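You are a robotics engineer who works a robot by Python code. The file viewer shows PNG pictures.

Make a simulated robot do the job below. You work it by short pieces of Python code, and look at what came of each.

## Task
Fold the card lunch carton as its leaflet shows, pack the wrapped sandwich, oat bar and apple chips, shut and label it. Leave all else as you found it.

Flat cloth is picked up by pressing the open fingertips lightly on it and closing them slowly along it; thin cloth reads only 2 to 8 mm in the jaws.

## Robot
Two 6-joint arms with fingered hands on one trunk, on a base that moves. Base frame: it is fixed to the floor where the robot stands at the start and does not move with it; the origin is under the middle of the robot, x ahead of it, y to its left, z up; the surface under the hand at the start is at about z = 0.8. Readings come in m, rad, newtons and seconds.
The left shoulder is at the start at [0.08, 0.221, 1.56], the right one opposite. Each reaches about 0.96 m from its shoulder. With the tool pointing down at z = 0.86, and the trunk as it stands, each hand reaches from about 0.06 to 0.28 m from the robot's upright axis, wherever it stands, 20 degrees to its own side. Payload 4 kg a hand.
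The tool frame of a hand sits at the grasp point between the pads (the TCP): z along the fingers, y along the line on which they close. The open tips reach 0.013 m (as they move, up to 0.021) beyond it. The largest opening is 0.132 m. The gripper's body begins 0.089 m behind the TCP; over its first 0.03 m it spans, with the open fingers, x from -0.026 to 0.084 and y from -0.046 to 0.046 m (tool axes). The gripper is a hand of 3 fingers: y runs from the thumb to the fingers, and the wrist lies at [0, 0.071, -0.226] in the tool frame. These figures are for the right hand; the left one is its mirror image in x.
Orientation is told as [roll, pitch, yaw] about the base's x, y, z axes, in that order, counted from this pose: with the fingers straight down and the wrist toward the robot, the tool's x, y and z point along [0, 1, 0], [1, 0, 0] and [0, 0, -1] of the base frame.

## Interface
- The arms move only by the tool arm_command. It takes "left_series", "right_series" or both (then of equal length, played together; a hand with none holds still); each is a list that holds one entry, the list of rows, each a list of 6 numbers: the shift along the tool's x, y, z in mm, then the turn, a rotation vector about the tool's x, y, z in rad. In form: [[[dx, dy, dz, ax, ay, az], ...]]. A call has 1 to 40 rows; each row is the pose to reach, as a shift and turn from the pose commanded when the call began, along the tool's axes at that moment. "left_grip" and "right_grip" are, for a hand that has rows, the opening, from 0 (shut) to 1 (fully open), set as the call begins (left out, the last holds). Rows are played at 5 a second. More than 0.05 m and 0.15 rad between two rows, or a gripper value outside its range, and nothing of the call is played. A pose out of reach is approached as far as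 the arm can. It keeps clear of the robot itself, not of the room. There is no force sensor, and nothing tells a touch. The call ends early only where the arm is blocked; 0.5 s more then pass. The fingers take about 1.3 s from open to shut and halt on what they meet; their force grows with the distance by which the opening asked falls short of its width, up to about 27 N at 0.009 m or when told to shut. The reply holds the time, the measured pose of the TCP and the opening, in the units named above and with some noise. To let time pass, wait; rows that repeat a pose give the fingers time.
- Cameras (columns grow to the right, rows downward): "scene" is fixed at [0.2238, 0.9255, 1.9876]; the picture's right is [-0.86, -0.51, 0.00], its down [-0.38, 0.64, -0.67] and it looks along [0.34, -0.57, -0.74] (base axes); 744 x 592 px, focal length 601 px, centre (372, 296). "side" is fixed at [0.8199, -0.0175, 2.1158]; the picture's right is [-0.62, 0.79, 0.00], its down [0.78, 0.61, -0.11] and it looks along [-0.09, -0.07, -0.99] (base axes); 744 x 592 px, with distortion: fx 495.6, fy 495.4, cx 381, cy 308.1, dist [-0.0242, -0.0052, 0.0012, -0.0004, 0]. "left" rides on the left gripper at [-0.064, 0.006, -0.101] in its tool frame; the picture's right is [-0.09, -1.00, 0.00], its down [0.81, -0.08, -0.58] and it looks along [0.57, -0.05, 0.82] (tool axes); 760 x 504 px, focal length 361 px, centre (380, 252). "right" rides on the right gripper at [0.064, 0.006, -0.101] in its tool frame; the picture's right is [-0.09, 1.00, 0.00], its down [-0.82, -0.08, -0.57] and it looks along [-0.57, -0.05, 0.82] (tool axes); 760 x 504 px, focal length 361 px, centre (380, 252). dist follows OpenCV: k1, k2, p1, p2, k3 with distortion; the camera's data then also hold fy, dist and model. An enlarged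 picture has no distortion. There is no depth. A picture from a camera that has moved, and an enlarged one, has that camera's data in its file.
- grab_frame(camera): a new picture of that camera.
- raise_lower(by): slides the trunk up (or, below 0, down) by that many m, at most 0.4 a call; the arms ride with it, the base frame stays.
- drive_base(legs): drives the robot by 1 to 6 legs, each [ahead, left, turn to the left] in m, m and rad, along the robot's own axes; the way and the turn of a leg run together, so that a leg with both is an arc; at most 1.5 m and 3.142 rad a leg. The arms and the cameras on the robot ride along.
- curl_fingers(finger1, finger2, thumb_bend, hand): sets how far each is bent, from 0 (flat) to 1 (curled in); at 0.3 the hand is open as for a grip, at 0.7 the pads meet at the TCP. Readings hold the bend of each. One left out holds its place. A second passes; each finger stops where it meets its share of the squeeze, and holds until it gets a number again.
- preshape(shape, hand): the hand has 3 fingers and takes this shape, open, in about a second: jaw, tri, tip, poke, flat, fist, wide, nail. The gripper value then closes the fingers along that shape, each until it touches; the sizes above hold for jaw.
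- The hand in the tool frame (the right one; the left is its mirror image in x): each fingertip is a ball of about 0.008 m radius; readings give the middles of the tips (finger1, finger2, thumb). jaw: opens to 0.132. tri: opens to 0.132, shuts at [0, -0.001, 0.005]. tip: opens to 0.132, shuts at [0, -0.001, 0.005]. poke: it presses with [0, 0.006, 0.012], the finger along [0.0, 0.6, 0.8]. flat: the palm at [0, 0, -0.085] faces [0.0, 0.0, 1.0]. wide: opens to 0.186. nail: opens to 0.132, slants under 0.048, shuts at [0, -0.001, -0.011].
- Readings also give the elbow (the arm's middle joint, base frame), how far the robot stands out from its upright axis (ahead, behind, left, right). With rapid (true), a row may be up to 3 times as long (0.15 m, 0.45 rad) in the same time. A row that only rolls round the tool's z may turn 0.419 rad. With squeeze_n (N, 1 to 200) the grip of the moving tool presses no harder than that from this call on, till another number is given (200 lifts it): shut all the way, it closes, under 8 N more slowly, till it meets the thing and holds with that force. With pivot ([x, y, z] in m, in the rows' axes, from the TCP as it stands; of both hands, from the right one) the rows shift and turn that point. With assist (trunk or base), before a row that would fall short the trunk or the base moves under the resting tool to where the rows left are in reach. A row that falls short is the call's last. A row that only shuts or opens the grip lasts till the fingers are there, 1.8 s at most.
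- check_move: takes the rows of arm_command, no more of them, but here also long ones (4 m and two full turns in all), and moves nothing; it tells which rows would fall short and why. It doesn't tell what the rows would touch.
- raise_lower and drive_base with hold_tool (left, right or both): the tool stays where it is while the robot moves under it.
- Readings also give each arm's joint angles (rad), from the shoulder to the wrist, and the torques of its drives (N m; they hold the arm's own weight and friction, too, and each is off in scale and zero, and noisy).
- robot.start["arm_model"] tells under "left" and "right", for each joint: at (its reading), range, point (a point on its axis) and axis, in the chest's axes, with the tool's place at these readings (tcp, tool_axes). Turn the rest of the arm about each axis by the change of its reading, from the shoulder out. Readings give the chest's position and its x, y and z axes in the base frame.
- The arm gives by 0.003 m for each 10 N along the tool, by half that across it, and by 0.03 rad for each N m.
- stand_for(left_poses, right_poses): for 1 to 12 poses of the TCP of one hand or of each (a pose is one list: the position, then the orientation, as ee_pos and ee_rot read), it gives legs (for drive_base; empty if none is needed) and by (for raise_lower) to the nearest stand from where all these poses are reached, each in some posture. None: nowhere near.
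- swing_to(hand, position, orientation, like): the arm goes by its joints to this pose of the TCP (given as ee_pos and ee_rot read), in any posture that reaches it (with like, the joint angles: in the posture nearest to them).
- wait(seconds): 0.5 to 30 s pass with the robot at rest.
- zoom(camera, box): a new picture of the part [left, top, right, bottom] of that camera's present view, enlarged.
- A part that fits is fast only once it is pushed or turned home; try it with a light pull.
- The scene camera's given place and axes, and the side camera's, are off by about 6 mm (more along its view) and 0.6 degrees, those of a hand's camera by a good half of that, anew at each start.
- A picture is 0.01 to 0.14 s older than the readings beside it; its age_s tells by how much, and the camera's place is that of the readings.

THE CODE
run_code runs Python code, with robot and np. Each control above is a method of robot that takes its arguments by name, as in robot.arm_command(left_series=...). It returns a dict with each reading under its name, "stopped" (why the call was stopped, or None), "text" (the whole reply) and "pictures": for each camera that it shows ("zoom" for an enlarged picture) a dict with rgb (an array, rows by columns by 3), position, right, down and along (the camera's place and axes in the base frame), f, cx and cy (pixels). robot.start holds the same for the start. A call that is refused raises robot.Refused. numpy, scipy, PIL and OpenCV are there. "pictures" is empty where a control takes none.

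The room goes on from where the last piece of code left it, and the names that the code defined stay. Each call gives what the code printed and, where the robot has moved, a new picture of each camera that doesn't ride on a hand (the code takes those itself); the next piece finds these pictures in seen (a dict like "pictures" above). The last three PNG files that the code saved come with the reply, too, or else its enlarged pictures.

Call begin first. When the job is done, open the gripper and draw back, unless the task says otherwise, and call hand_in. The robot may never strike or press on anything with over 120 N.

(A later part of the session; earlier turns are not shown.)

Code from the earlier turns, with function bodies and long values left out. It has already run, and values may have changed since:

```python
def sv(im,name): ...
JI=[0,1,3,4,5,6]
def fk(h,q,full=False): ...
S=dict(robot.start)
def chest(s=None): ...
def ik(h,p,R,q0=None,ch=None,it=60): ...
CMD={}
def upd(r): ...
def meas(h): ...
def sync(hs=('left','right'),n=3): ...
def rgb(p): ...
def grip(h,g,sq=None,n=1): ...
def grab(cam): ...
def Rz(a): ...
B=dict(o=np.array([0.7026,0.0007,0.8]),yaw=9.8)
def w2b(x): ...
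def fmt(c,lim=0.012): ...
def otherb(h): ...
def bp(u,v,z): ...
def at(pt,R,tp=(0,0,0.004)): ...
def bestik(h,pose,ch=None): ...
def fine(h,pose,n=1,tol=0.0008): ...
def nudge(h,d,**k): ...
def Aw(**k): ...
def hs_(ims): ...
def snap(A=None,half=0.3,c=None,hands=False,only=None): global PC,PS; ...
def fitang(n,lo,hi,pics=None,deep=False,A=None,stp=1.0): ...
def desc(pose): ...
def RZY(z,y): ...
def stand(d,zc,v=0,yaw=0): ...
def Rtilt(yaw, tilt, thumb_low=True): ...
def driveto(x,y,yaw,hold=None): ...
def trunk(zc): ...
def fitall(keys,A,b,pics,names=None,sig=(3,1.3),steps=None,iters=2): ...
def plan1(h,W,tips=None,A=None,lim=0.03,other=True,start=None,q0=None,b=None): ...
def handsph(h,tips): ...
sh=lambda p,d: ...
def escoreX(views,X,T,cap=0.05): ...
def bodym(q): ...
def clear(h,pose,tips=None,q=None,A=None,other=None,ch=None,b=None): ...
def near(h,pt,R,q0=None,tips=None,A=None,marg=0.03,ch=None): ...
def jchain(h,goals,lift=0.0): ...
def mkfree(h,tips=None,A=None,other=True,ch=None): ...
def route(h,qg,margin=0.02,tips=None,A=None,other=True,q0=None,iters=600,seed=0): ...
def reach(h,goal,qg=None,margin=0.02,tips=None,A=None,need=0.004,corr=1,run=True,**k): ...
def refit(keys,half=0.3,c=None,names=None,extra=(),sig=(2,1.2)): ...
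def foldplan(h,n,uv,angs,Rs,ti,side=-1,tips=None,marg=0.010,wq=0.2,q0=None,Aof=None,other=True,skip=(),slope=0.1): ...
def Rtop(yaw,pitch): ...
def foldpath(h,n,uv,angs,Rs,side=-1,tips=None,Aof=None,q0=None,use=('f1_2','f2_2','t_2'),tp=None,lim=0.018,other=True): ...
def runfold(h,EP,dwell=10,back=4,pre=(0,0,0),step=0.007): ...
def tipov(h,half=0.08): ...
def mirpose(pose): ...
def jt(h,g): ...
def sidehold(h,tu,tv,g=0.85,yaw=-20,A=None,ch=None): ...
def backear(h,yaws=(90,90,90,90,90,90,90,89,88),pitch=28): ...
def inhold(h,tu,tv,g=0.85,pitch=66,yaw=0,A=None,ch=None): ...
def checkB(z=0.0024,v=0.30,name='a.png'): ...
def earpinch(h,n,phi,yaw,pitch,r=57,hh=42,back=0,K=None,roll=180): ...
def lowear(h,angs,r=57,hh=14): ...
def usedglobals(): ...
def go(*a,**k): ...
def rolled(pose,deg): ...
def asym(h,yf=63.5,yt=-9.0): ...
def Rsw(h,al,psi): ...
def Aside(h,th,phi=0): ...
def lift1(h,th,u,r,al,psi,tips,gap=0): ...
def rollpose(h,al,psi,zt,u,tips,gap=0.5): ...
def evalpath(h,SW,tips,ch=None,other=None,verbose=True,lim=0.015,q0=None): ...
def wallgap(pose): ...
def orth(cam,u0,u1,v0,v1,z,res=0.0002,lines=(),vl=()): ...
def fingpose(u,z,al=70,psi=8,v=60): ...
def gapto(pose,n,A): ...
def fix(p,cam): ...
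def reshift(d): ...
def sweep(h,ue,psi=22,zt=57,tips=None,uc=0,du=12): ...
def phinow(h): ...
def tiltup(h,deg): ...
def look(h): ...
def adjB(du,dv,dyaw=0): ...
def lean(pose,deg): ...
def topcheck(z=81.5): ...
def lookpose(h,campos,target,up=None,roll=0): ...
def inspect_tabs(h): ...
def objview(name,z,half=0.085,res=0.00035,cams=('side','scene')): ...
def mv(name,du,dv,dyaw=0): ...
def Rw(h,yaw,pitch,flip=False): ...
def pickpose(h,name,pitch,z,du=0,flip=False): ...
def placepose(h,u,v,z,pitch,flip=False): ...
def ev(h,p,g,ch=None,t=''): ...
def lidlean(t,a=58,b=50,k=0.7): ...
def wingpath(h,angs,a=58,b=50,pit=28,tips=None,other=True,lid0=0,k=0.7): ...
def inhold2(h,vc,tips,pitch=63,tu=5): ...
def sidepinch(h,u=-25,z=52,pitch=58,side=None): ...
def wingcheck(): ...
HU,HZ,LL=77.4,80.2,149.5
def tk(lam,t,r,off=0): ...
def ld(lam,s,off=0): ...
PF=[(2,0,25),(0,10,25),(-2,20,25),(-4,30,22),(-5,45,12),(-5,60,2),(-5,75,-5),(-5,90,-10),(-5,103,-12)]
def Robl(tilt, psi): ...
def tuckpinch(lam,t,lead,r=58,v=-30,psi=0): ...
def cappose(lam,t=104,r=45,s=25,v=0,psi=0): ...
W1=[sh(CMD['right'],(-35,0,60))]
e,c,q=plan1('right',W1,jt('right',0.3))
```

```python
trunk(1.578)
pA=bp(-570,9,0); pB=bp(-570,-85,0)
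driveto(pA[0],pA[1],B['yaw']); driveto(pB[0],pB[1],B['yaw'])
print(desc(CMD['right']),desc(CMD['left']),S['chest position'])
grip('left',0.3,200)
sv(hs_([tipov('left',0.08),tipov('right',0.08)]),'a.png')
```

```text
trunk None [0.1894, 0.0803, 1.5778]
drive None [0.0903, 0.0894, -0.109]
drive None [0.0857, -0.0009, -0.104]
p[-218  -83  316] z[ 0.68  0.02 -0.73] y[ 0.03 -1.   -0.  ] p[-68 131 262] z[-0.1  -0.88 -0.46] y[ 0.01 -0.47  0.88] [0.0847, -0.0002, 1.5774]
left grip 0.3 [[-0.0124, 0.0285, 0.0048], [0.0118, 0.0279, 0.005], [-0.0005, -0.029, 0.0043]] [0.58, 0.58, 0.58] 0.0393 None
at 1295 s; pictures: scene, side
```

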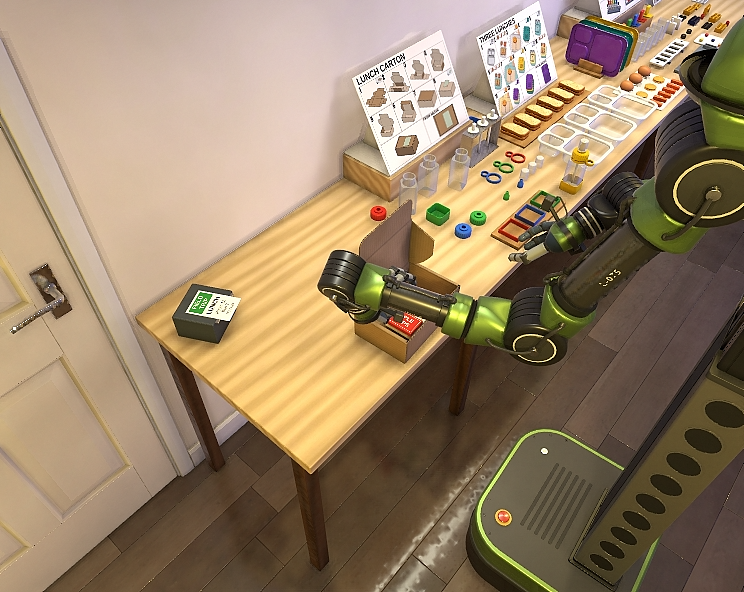

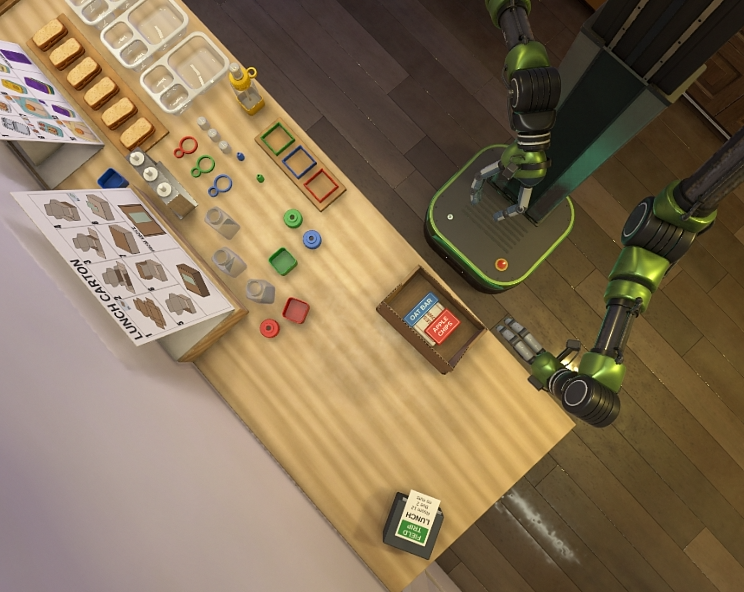

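```python
for u_,pit in((-35,52),(-40,58),(-45,62)):
    PL=sidepinch('left',u_,61,pit,side=1); ev('left',PL,0.3,t=(u_,pit))
    q,e,m=bestik('left',PL)
    for lam in(40,50): print('   ',lam,fmt(clear('left',PL,jt('left',0.04),q,Aw(lid=lam,tuck=95),None),0.02))
PL=sidepinch('left',-40,61,58,side=1); PLa=sh(PL,(-25,0,50))
print(reach('left',PLa,run=False))
```

```text
(-35, 52) e0 m1.03 [ 0.1 -0.1  1.3  1.  -1.   0.7] F:11(t_1) iL:15(t_2) SL:16(f1_2) eFL:19(t_2) pL:19(f1_2)
    40 iL:-2(t_2) SL:-1(f1_2) eFL:2(t_2) tuck:4(cam) pL:6(f1_2) F:10(t_1) wL:13(cam) lid:13(cam)
    50 tuck:-9(t_0) iL:-2(t_2) SL:-1(f1_2) eFL:2(t_2) lid:2(cam) pL:6(f1_2) wL:6(t_2) F:10(t_1)
(-40, 58) e0 m0.96 [ 0.1 -0.   1.3  0.9 -1.   0.8] F:11(t_1) iL:15(t_2) SL:16(f1_2) eFL:19(t_2) pL:20(f1_2)
    40 iL:-2(t_2) SL:-1(f1_2) tuck:0(cam) eFL:2(t_2) lid:5(cam) pL:6(f1_2) wL:7(cam) F:11(t_1)
    50 tuck:-10(t_0) lid:-2(cam) iL:-2(t_2) SL:-1(f1_2) eFL:2(t_2) wL:3(cam) pL:6(f1_2) F:11(t_1)
(-45, 62) e0 m0.91 [ 0.1 -0.   1.3  0.9 -1.1  0.9] F:9(t_1) iL:15(t_2) SL:16(f1_2) eFL:19(t_2) pL:20(f1_2) wL:24(cam)
    40 iL:-2(t_2) tuck:-2(cam) SL:-1(f2_2) lid:1(cam) eFL:2(t_2) wL:3(cam) pL:7(f1_2) F:9(t_1)
    50 tuck:-12(t_0) lid:-3(cam) iL:-2(t_2) SL:-1(f2_2) wL:1(cam) eFL:2(t_2) pL:7(f1_2) F:9(t_1)
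l e0 m0.14 dq0.06 [ 0.1 -0.2  1.6  0.9 -1.2  0.9] F:24(t_2) SL:25(f2_2) pL:25(f2_2) iL:28(t_2) eFL:30(f2_2)
[(array([0.63258411, 0.17139002, 1.05154403]), array([[ 0.99780166,  0.06575909, -0.00822143],
       [ 0.0272579 , -0.520313  , -0.8535405 ],
       [-0.06040576,  0.85144003, -0.52096163]])), (array([0.66067056, 0.19090649, 1.04291225]), array([[ 0.96892848,  0.17678922,  0.17298315],
       [ 0.24230685, -0.53807015, -0.80732144],
       [-0.04964866,  0.82415174, -0.56418873]])), (array([0.68711591, 0.21563506, 1.03693066]), array([[ 0.89533311,  0.28116011,  0.34543831],
       [ 0.44476287, -0.52300412, -0.72708506],
       [-0.02376165,  0.80462145, -0.59331248]])), (array([0.71090818, 0.24491151, 1.03396737]), array([[ 0.78092548,  0.3713177 ,  0.50227339],
       [ 0.6245192 , -0.47889897, -0.61695343],
       [ 0.01145248,  0.79547403, -0.60587945]])), (array([0.73117286, 0.27787143, 1.03421002]), array([[ 0.63191444,  0.44070959,  0.63754153],
       [ 0.77345606, -0.41112483, -0.48243351],
       [ 0.04949608,  0.79796706, -0.60066522]])), (array([0.74721842, 0.31351088, 1.03765655]), array([[ 0.45635981,  0.48416304,  0.74653993],
       [ 0.88584858, -0.32615212, -0.3299956 ],
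       [ 0.08371391,  0.81191806, -0.57773786]])), (array([0.75856888, 0.35075323, 1.04411986]), array([[ 0.26362671,  0.49815662,  0.82603931],
       [ 0.95857897, -0.23101485, -0.16660883],
       [ 0.10783006,  0.83574645, -0.53842414]])), (array([0.75688856, 0.32562071, 1.03487596]), array([[ 0.14034794,  0.49977316,  0.85471003],
       [ 0.98978203, -0.04886706, -0.13395353],
       [-0.02517922,  0.86477673, -0.50152489]])), (array([0.75111396, 0.30216767, 1.02400796]), array([[ 0.01316289,  0.49450905,  0.8690728 ],
       [ 0.98565325,  0.13984636, -0.09450225],
       [-0.16826889,  0.85784835, -0.48557367]])), (array([0.74132994, 0.27989728, 1.01126975]), array([[-0.11744432,  0.48095966,  0.86884097],
       [ 0.94353193,  0.32694239, -0.05344319],
       [-0.30976496,  0.8135026 , -0.49219833]])), (array([0.72759386, 0.25822499, 0.99668626]), array([[-0.25046156,  0.45714646,  0.85339681],
       [ 0.86362257,  0.50387047, -0.01644996],
       [-0.43752149,  0.73289267, -0.52100218]])), (array([0.70995049, 0.23655464, 0.9805643 ]), array([[-0.38397469,  0.4207205 ,  0.82192317],
       [ 0.74906954,  0.66240213,  0.01087399],
       [-0.53986875,  0.61985295, -0.56949456]])), (array([0.68846048, 0.21435386, 0.96347862]), array([[-0.51490138,  0.36928347,  0.77363188],
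       [ 0.60575626,  0.7953019 ,  0.02354206],
       [-0.60657722,  0.4807542 , -0.63319782]])), (array([0.66323837, 0.19122126, 0.94623337]), array([[-0.63888679,  0.30078997,  0.70806007],
       [ 0.44185103,  0.89691444,  0.01766788],
       [-0.62975498,  0.32414485, -0.70593115]])), (array([0.63449448, 0.16693858, 0.92980089]), array([[-0.75039607,  0.21398168,  0.62539393],
       [ 0.26714682,  0.96361229, -0.00916135],
       [-0.60459764,  0.16019736, -0.78025541]])), (array([0.60257498, 0.14150192, 0.91524024]), array([[-8.43014731e-01,  1.08789903e-01,  5.26774069e-01],
       [ 9.22590698e-02,  9.94064765e-01, -5.76498652e-02],
       [-5.29919264e-01,  3.67285539e-18, -8.48048096e-01]]))]
at 1295 s; pictures: none, as the robot has not moved
```

```python
PL=sidepinch('left',-28,61,47,side=1); PLa=sh(PL,(-25,0,50))
ev('left',PL,0.3)
_=reach('left',PLa)
fine('left',PLa)
sv(tipov('left',0.08),'a.png')
```

```text
e0 m1.08 [ 0.1 -0.1  1.2  1.1 -0.9  0.5] F:12(t_1) iL:15(t_2) SL:16(f1_2) eFL:19(t_2) pL:19(f1_2)
l e0 m0.14 dq0.06 [ 0.2 -0.2  1.5  1.  -1.   0.7] SL:24(f2_2) pL:24(f2_2) wL:25(t_2) iL:29(f2_2) eFL:29(f2_2) F:30(t_2)
left p [0.6133 0.1406 0.9165] rpy [-42.8   0.3  84.2] err mm [-0.4  0.3  1.8] deg [-0.3  0.2  0.4] w 0.0393 jaw q [ 0.16 -0.21  1.53  1.02 -1.    0.69]
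left p [0.6135 0.139  0.9158] rpy [-42.8  -0.5  83.7] err mm [-0.2 -1.3  1.1] deg [ 0.5  0.1 -0.1] w 0.0393 jaw q [ 0.15 -0.21  1.52  1.01 -1.    0.68]
at 1307 s; pictures: scene, side, a.png
```

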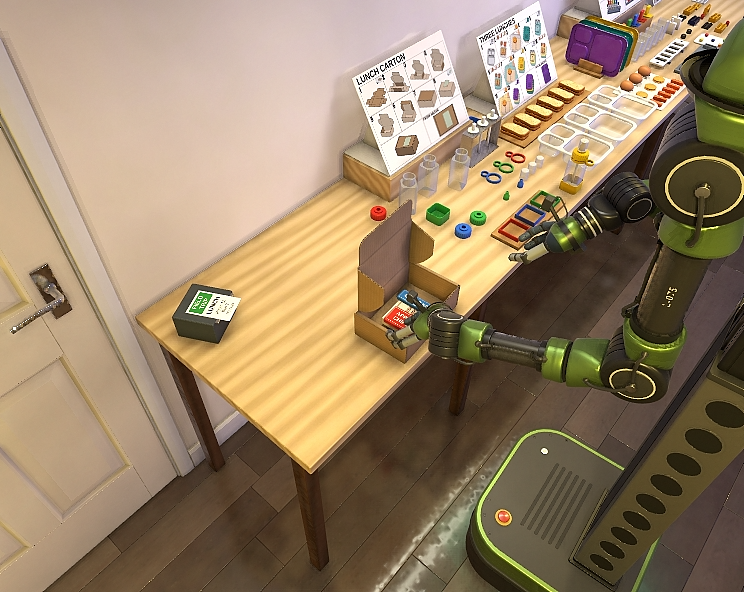

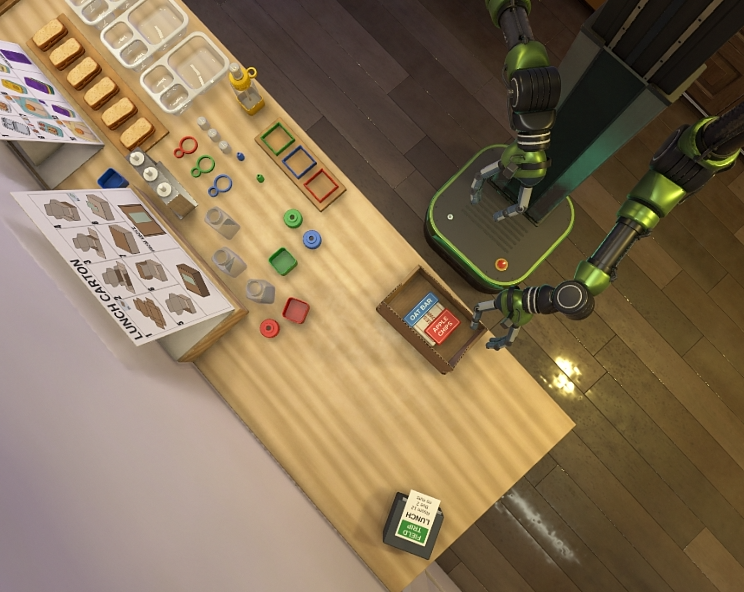

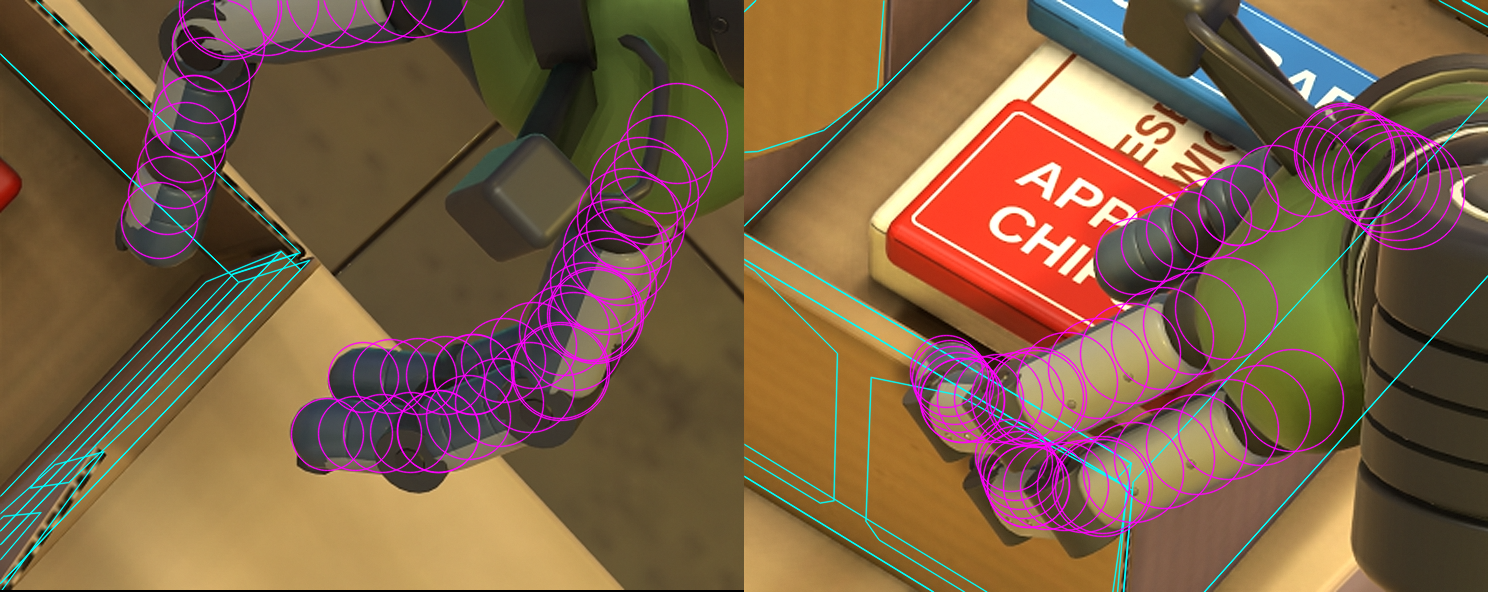

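```python
go(left=PL,step=0.012); fine('left',PL)
grip('left',0,24)
nudge('left',[0,0,-2.0])
PSI=25
def pfpath(h='right',v=-35,r=58,PFl=None):
    q=None; out=[]; ob=otherb(h)
    for x in (PFl or PF):
        pose=tuckpinch(*x,r=r,v=v,psi=PSI); A=Aw(lid=x[0],tuck=x[1])
        q,e,m=bestik(h,pose) if q is None else ik(h,*pose,q)
        print(x,'e%.0f m%.2f'%(e*1000,m),desc(pose),np.round(q[JI],1),fmt(clear(h,pose,jt(h,0.015),q,A,ob),0.03)); out.append(pose)
    return out
PP=pfpath()
ev('right',PP[0],0.3)
```

```text
left p [0.6403 0.1377 0.8652] rpy [-42.8  -0.5  83.7] err mm [1.7 0.1 0.5] deg [ 0.5  0.1 -0.1] w 0.0393 jaw q [ 0.14 -0.08  1.25  1.1  -0.92  0.53]
left p [0.6391 0.1382 0.8649] rpy [-43.    0.   83.7] err mm [0.5 0.6 0.2] deg [-0. -0. -0.] w 0.0393 jaw q [ 0.15 -0.08  1.24  1.12 -0.92  0.52]
left grip 0 [[-0.0122, 0.0114, 0.0051], [0.0111, 0.0108, 0.0054], [0.0006, -0.0096, 0.0024]] [0.68, 0.69, 0.69] 0.0065 None
left p [0.6384 0.1381 0.8651] rpy [-43.3  -0.1  83.8] err mm [-0.2  0.5  2.4] deg [ 0.1 -0.3  0. ] w 0.0062 jaw q [ 0.14 -0.08  1.24  1.12 -0.91  0.51]
(2, 0, 25) e0 m0.09 p[ 68 -37 291] z[ 0.41  0.42 -0.81] y[0.89 0.   0.45] [-0.3  0.5  1.3  0.4 -1.9  0.2] tuck:-9(f1_2)
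(0, 10, 25) e0 m0.18 p[ 65 -37 290] z[ 0.52  0.42 -0.74] y[0.82 0.   0.57] [-0.3  0.4  1.4  0.4 -1.8  0.2] tuck:-9(f1_2)
(-2, 20, 25) e0 m0.30 p[ 62 -37 288] z[ 0.62  0.42 -0.66] y[0.73 0.   0.68] [-0.3  0.3  1.5  0.3 -1.7  0.1] tuck:-9(f1_2)
(-4, 30, 22) e0 m0.39 p[ 59 -37 284] z[ 0.67  0.42 -0.61] y[0.67 0.   0.74] [-0.4  0.3  1.6  0.3 -1.6  0.1] tuck:-8(f1_2)
(-5, 45, 12) e0 m0.48 p[ 50 -37 276] z[ 0.71  0.42 -0.56] y[0.62 0.   0.79] [-0.4  0.2  1.6  0.2 -1.5  0.1] tuck:-9(f1_2)
(-5, 60, 2) e0 m0.61 p[ 39 -37 265] z[ 0.76  0.42 -0.49] y[ 0.54 -0.    0.84] [-0.4  0.1  1.6  0.2 -1.4  0.1] tuck:-8(f1_2)
(-5, 75, -5) e0 m0.82 p[ 32 -37 251] z[ 0.82  0.42 -0.38] y[0.42 0.   0.91] [-0.4  0.1  1.6  0.2 -1.2  0.1] tuck:-8(f2_2)
(-5, 90, -10) e0 m1.02 p[ 29 -37 235] z[ 0.88  0.42 -0.23] y[0.26 0.   0.97] [-0.5  0.   1.5  0.1 -0.9  0.1] tuck:-8(f2_2)
(-5, 103, -12) e0 m1.14 p[ 29 -37 221] z[ 0.9   0.42 -0.06] y[ 0.07 -0.    1.  ] [-0.5 -0.   1.4 -0.  -0.6  0.1] tuck:-8(f2_2)
 e0 m0.09 [-0.3  0.5  1.3  0.4 -1.9  0.2] tuck:13(f1_2)
at 1312 s; pictures: scene, side
```

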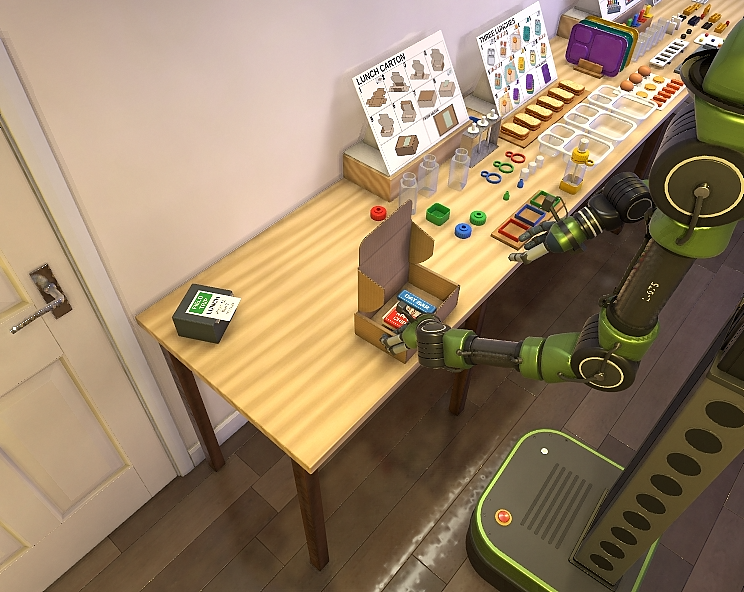

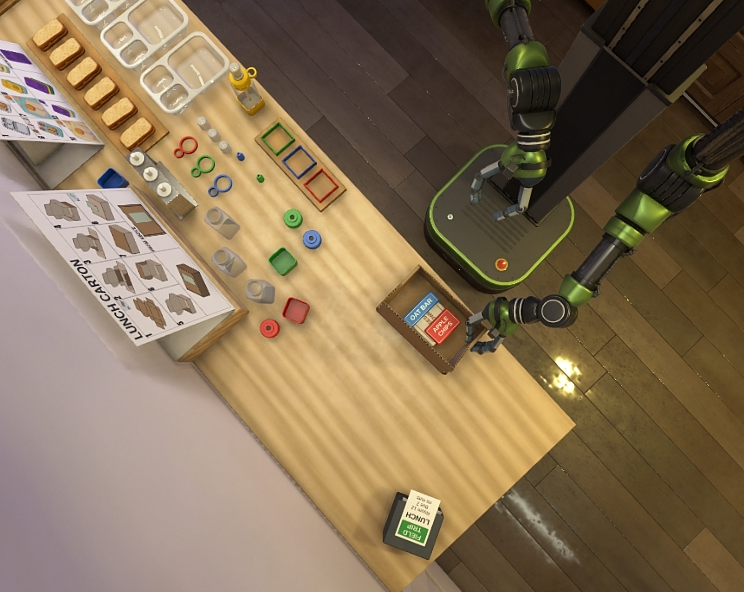

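```python
PF=[(2,0,27),(0,10,27),(-2,20,27),(-4,30,24),(-5,45,14),(-5,60,4),(-5,75,-3),(-5,90,-8),(-5,103,-10)]
PP=pfpath(r=54)
A1=sh(tuckpinch(2,0,42,r=54,v=-35,psi=PSI),(0,0,22)); A0=sh(A1,(-80,-30,0))
_=reach('right',A0,tips=jt('right',0.3))
e,c,q=plan1('right',[A1,PP[0]],jt('right',0.3))
if e<0.002 and c>0.004:
    go(right=[A1,PP[0]],step=0.015); fine('right',PP[0])
sv(tipov('right',0.08),'a.png'); sv(rgb(grab('right')),'b.png')
```

```text
(2, 0, 27) e0 m0.12 p[ 68 -37 287] z[ 0.44  0.42 -0.79] y[0.87 0.   0.48] [-0.3  0.5  1.3  0.4 -1.9  0.2] tuck:-9(f1_2)
(0, 10, 27) e0 m0.22 p[ 66 -37 286] z[ 0.55  0.42 -0.72] y[0.8 0.  0.6] [-0.3  0.4  1.4  0.4 -1.8  0.1] tuck:-9(f1_2)
(-2, 20, 27) e0 m0.35 p[ 63 -37 284] z[ 0.64  0.42 -0.64] y[ 0.71 -0.    0.71] [-0.4  0.3  1.5  0.3 -1.7  0.1] tuck:-9(f1_2)
(-4, 30, 24) e0 m0.44 p[ 61 -37 280] z[ 0.69  0.42 -0.58] y[ 0.64 -0.    0.77] [-0.4  0.3  1.6  0.3 -1.6  0.1] tuck:-8(f1_2)
(-5, 45, 14) e0 m0.53 p[ 52 -37 273] z[ 0.73  0.42 -0.53] y[ 0.59 -0.    0.81] [-0.4  0.2  1.6  0.2 -1.5  0.1] tuck:-9(f1_2)
(-5, 60, 4) e0 m0.66 p[ 43 -37 262] z[ 0.78  0.42 -0.47] y[0.52 0.   0.86] [-0.4  0.1  1.6  0.2 -1.3  0.1] tuck:-8(f1_2)
(-5, 75, -3) e0 m0.87 p[ 36 -37 249] z[ 0.83  0.42 -0.35] y[ 0.39 -0.    0.92] [-0.4  0.1  1.6  0.1 -1.1  0.1] tuck:-8(f2_2)
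(-5, 90, -8) e0 m1.05 p[ 33 -37 235] z[ 0.88  0.42 -0.2 ] y[0.22 0.   0.97] [-0.5  0.   1.5  0.1 -0.9  0.1] tuck:-8(f2_2)
(-5, 103, -10) e0 m1.14 p[ 33 -37 222] z[ 0.91  0.42 -0.03] y[0.03 0.   1.  ] [-0.5 -0.   1.4 -0.1 -0.5  0.1] tuck:-8(f2_2)
r e0 m0.19 dq0.09 [-0.3  0.1  1.8  0.3 -1.8  0.2] 
right p [ 0.6374 -0.0442  1.1102] rpy [ 25.3 -44.1  -6.2] err mm [-0.2  0.6  1.7] deg [ 0.2 -0.1  0.2] w 0.0388 jaw q [-0.35  0.1   1.87  0.31 -1.82  0.16]
r e0 m0.12 dq0.07 [-0.3  0.5  1.3  0.4 -1.9  0.2] tuck:10(f2_2)
right p [ 0.72   -0.0214  1.0893] rpy [ 25.  -29.4  -6.4] err mm [-1.3  2.4  2.2] deg [-0.  -0.4 -0.1] w 0.0388 jaw q [-0.32  0.45  1.36  0.41 -1.9   0.19]
right p [ 0.7223 -0.024   1.0857] rpy [ 25.2 -28.7  -6.5] err mm [ 1.  -0.2 -1.4] deg [ 0.2  0.3 -0.2] w 0.0388 jaw q [-0.31  0.46  1.34  0.42 -1.9   0.18]
at 1322 s; pictures: scene, side, a.png, b.png
```

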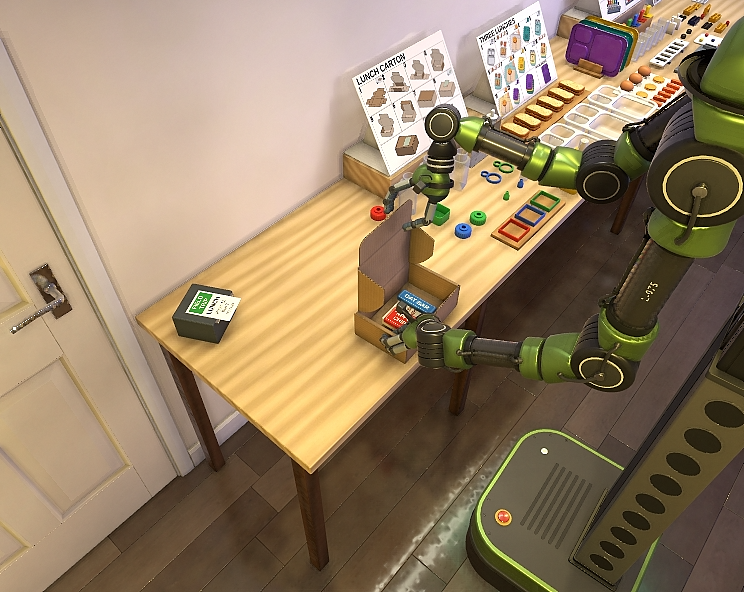

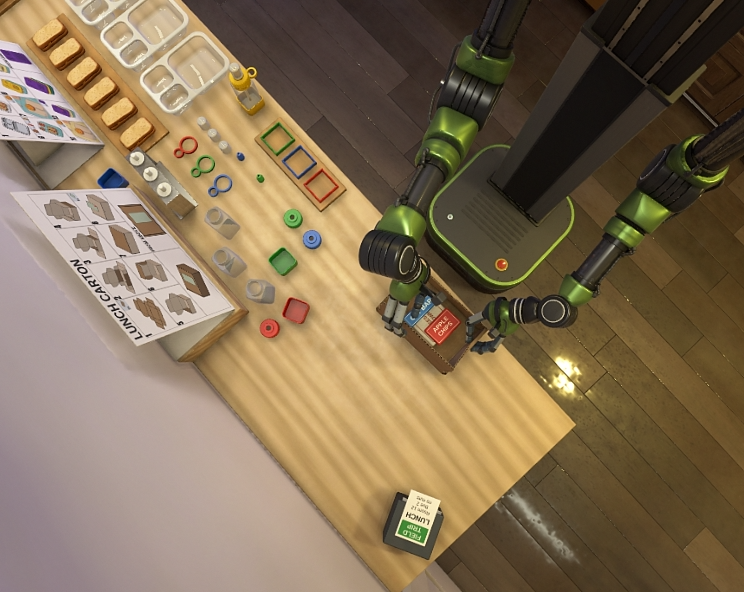

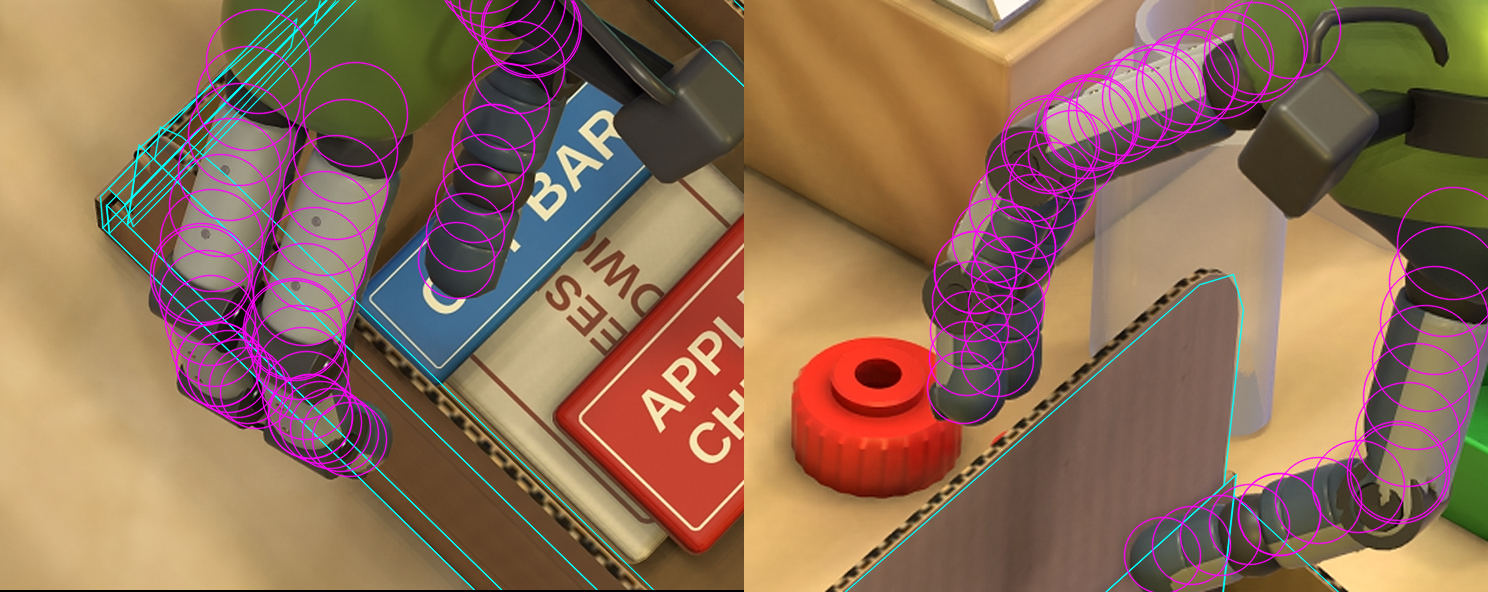

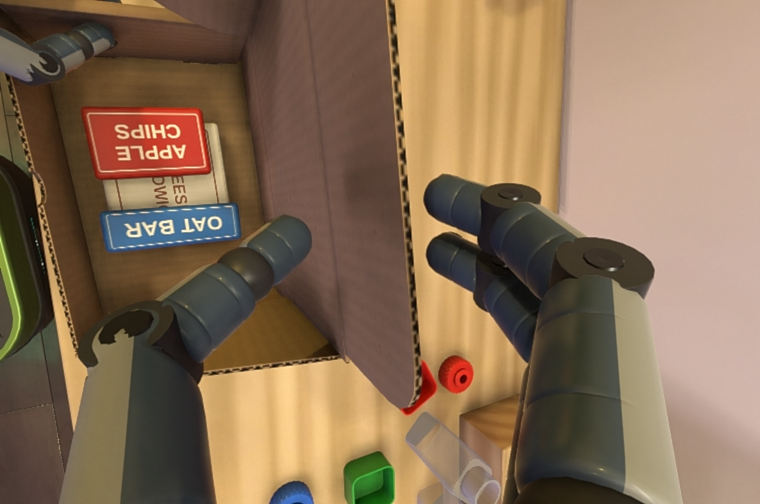

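```python
grip('right',0,20)
go(right=PP[1:5],step=0.004,ang=0.03)
print(S['right_fingertips'])
snap(Aw(lid=-5,tuck=45),half=0.17,c=bp(50,0,210)); sv(rgb(grab('right')),'b.png')
a=fitang('lid',-20,15,A=Aw(tuck=45)); fitang('tuck',10,70,A=Aw(lid=a))
```

```text
right grip 0 [[0.012, 0.0099, 0.0052], [-0.0125, 0.005, 0.0042], [0.0001, -0.0078, 0.0024]] [0.69, 0.71, 0.73] 0.0017 None
right p [ 0.707  -0.0215  1.0793] rpy [ 25.8 -53.8  -7.1] err mm [1.5 0.6 6.4] deg [ 0.5  0.1 -0.2] w 0.003 jaw q [-0.38  0.19  1.61  0.24 -1.49  0.08]
[[0.012, 0.0121, 0.0058], [-0.012, 0.0064, 0.0052], [-0.0001, -0.0072, 0.002]]
lid = 1.0 score 6.13 next 2.37
tuck = 22.0 score 6.13 next 3.67
at 1328 s; pictures: scene, side, s.png, b.png
```

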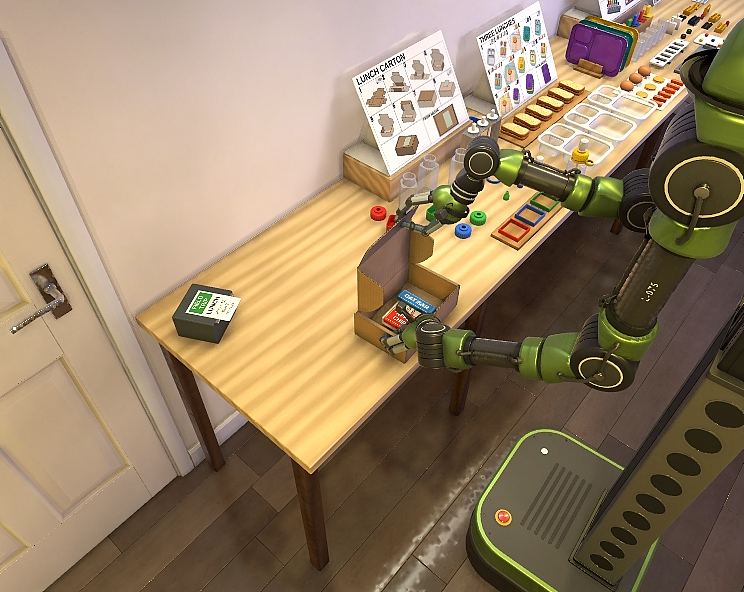

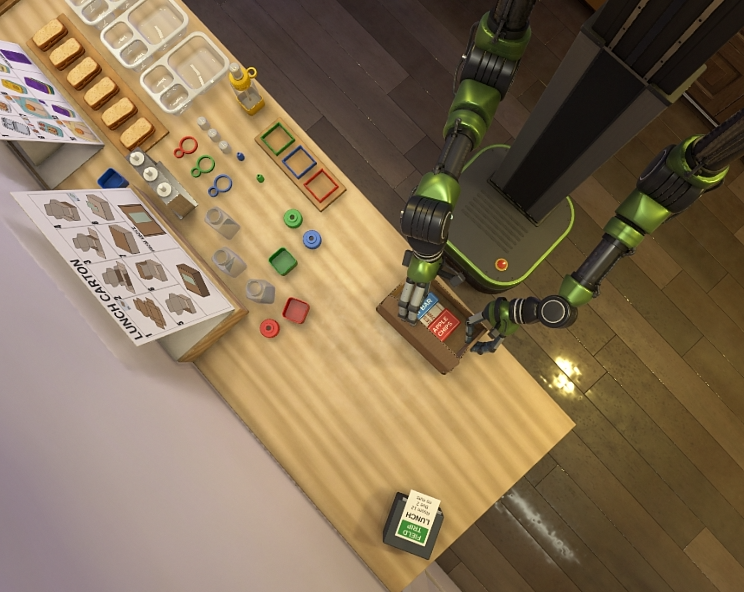

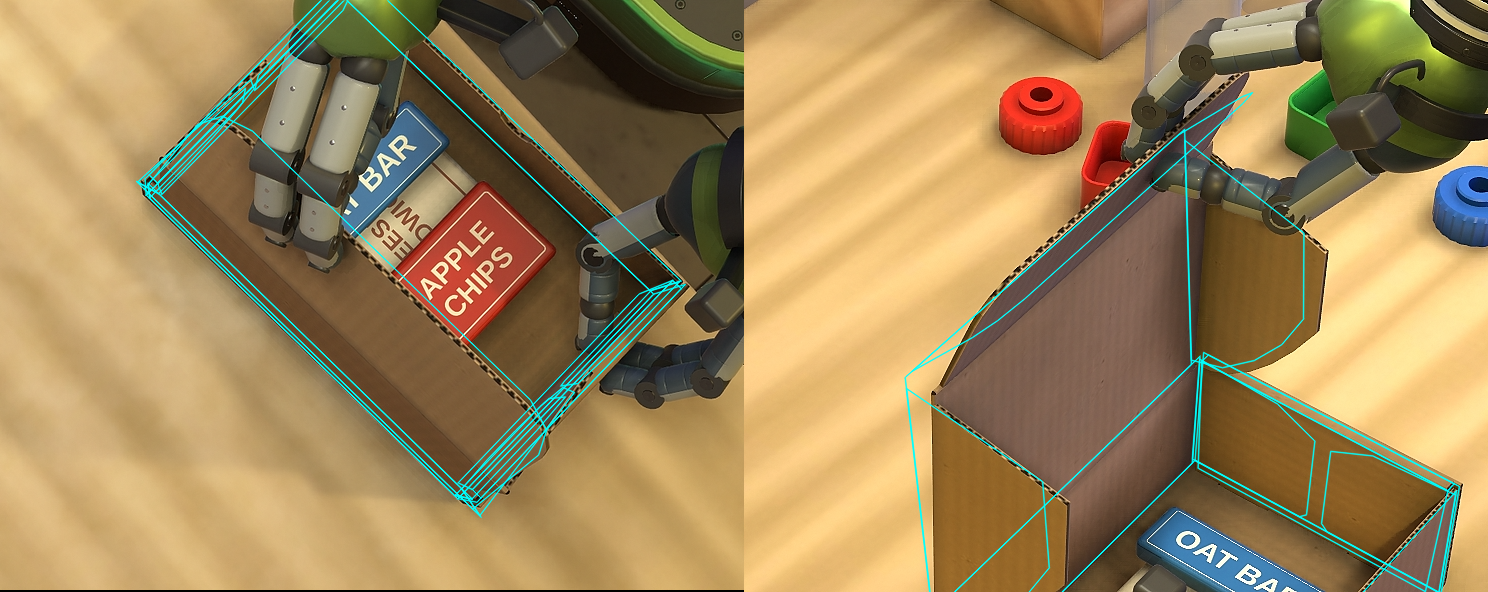

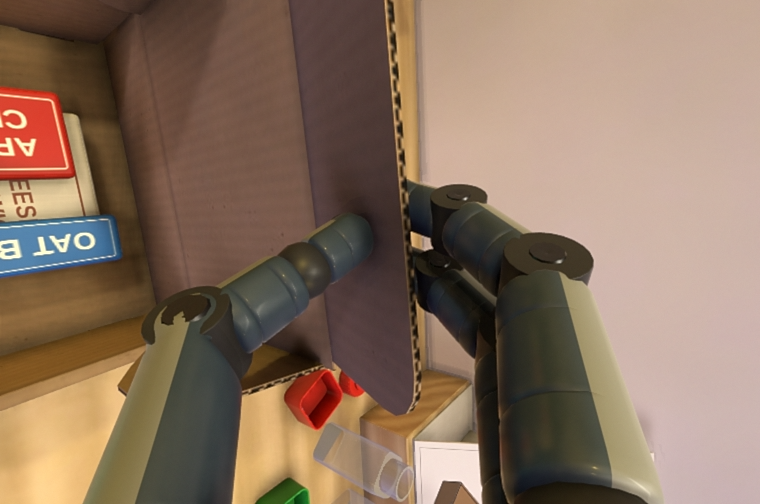

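```python
PF2=[(-5,45,27),(-5,60,19),(-5,75,10),(-5,90,2),(-5,103,-5)]
PP2=pfpath(r=54,PFl=PF2)
go(right=PP2[:1],step=0.003,ang=0.03)
go(right=PP2[1:3],step=0.003,ang=0.03)
print(S['right_fingertips'])
snap(Aw(lid=-5,tuck=75),half=0.17,c=bp(50,0,200)); sv(rgb(grab('right')),'b.png')
a=fitang('lid',-20,15,A=Aw(tuck=70)); fitang('tuck',30,100,A=Aw(lid=a))
```

```text
(-5, 45, 27) e0 m0.81 p[ 52 -37 272] z[ 0.83  0.42 -0.35] y[ 0.39 -0.    0.92] [-0.4  0.1  1.6  0.1 -1.2  0. ] tuck:-9(f1_2)
(-5, 60, 19) e0 m0.97 p[ 42 -37 261] z[ 0.87  0.42 -0.25] y[0.28 0.   0.96] [-0.4  0.   1.6  0.1 -1.   0. ] tuck:-9(f1_2)
(-5, 75, 10) e0 m1.03 p[ 36 -37 248] z[ 0.89  0.42 -0.16] y[0.17 0.   0.98] [-0.5 -0.   1.5  0.  -0.8  0.1] tuck:-9(f1_2)
(-5, 90, 2) e0 m1.12 p[ 33 -37 234] z[ 0.91  0.42 -0.05] y[ 0.05 -0.    1.  ] [-0.5 -0.   1.4 -0.  -0.6  0.1] tuck:-8(f1_2)
(-5, 103, -5) e0 m1.15 p[ 33 -37 221] z[0.91 0.42 0.05] y[-0.05  0.    1.  ] [-0.5 -0.   1.3 -0.2 -0.4  0.2] tuck:-8(f2_2)
right p [ 0.7051 -0.0234  1.0752] rpy [ 25.8 -66.5  -6.6] err mm [ 0.1 -1.4  3.1] deg [0.4 0.5 0.4] w 0.0021 jaw q [-0.41  0.09  1.63  0.16 -1.22  0.04]
right p [ 0.6923 -0.0205  1.0549] rpy [ 26.6 -80.   -7.8] err mm [ 3.5 -0.3  6.6] deg [ 0.3 -0.   0. ] w 0.0019 jaw q [-0.46 -0.01  1.57  0.04 -0.83  0.05]
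[[0.012, 0.0093, 0.004], [-0.0118, 0.0062, 0.0035], [0.0004, -0.0069, 0.0029]]
lid = -4.0 score 6.97 next 5.18
tuck = 71.0 score 7.88 next 5.18
at 1333 s; pictures: scene, side, s.png, b.png
```

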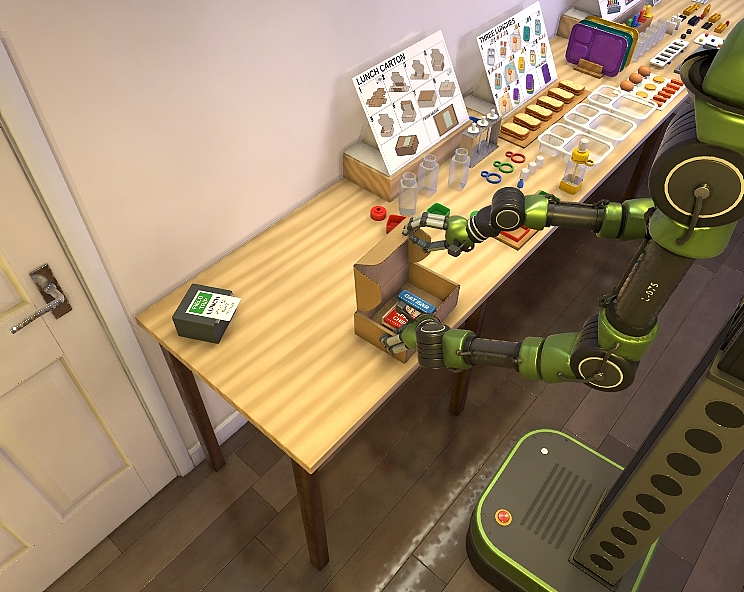

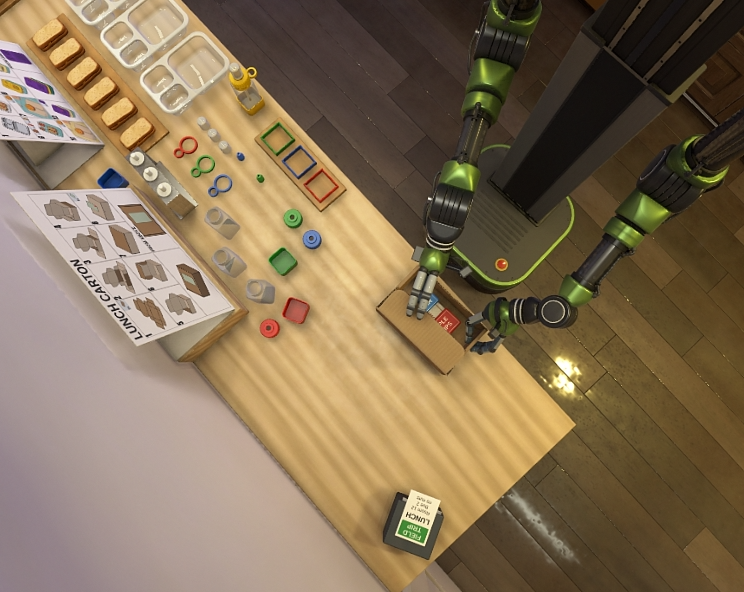

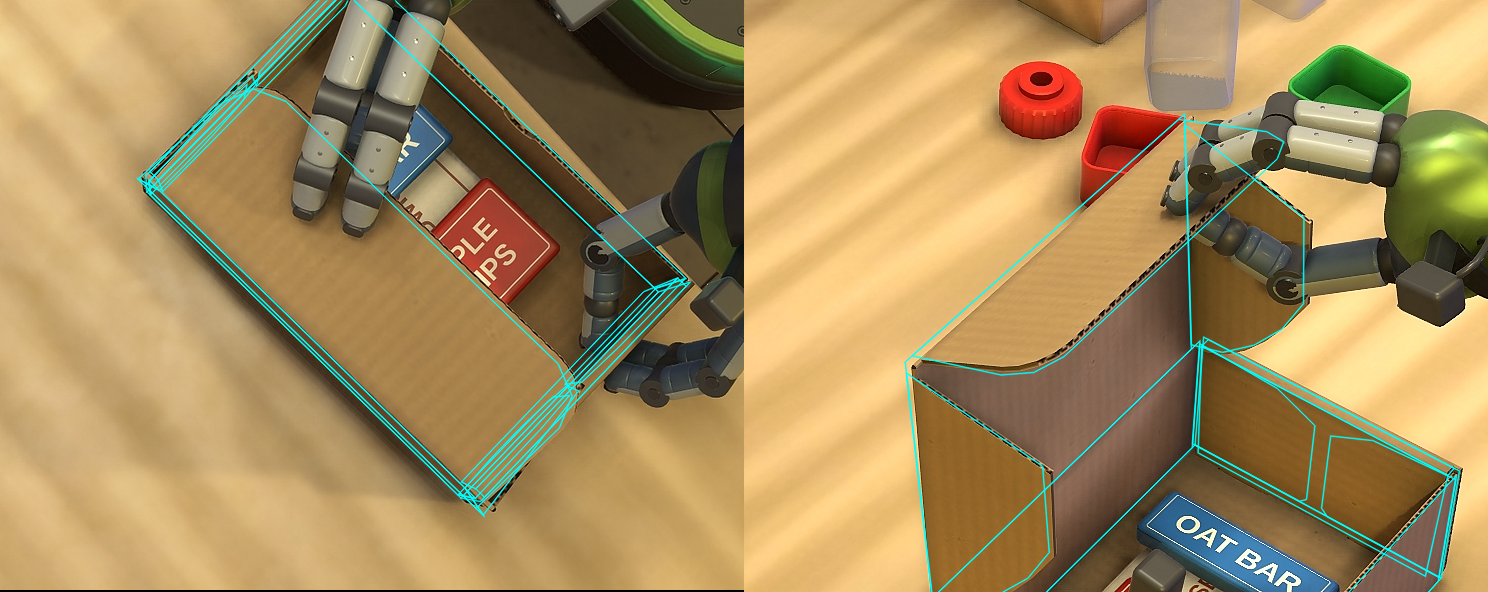

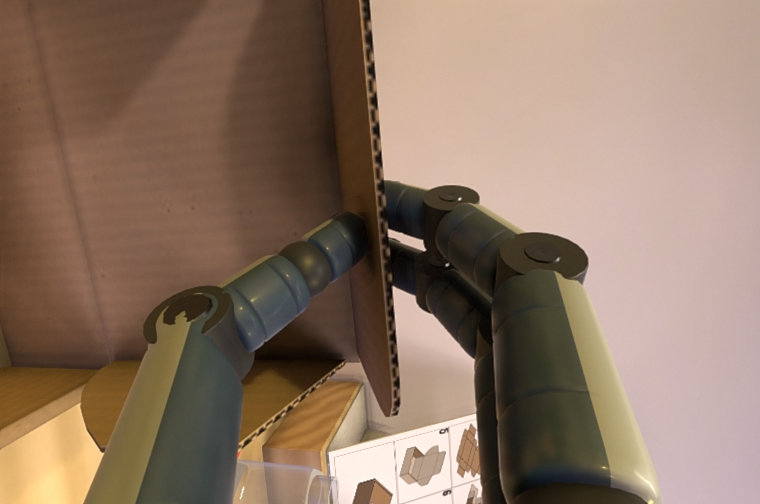

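```python
def tq(h,n=4):
    a=[]
    for i in range(n): upd(robot.wait(seconds=0.5)); a.append(S[h+'_joint torques'])
    return np.mean(a,0)
def wrench(h,dt):
    q=np.array(S[h+'_joint angles']); c,C=chest(); pp,RR,P,A=fk(h,q,True)
    J=np.r_[np.cross(A,pp-P).T,A.T]
    d=np.array(dt)[JI] if len(dt)==7 else np.array(dt)
    F=np.linalg.lstsq(J[:3].T,d,rcond=None)[0]; w=np.linalg.solve(J.T,d)
    Rb=Rz(B['yaw']).T@C
    return np.round(Rb@F,1),np.round(Rb@w[:3],1),np.round(Rb@w[3:],2)
go(right=PP2[3:],step=0.003,ang=0.03)
tq1=tq('right',3); print(tq1, S['right_fingertips'],desc(meas('right')))
snap(Aw(lid=-4,tuck=99),half=0.17,c=bp(50,0,190)); sv(rgb(grab('right')),'b.png')
a=fitang('lid',-20,15,A=Aw(tuck=99)); fitang('tuck',70,120,A=Aw(lid=a))
```

```text
right p [ 0.6875 -0.0196  1.0257] rpy [-159.1  -86.6  178. ] err mm [1.5 0.3 4.3] deg [ 0.2 -0.4  0.2] w 0.0015 jaw q [-0.49 -0.02  1.35 -0.15 -0.41  0.16]
[ 0.98666667  7.13666667  0.50333333  4.90666667  0.03333333 -0.20666667
  0.11666667] [[0.0123, 0.0056, 0.0032], [-0.0118, 0.0062, 0.0035], [-0.0005, -0.0081, 0.0039]] p[ 34 -36 226] z[0.9  0.42 0.06] y[-0.06 -0.    1.  ]
lid = -4.0 score 7.43 next 4.36
tuck = 100.0 score 9.04 next 8.23
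at 1337 s; pictures: scene, side, s.png, b.png
```

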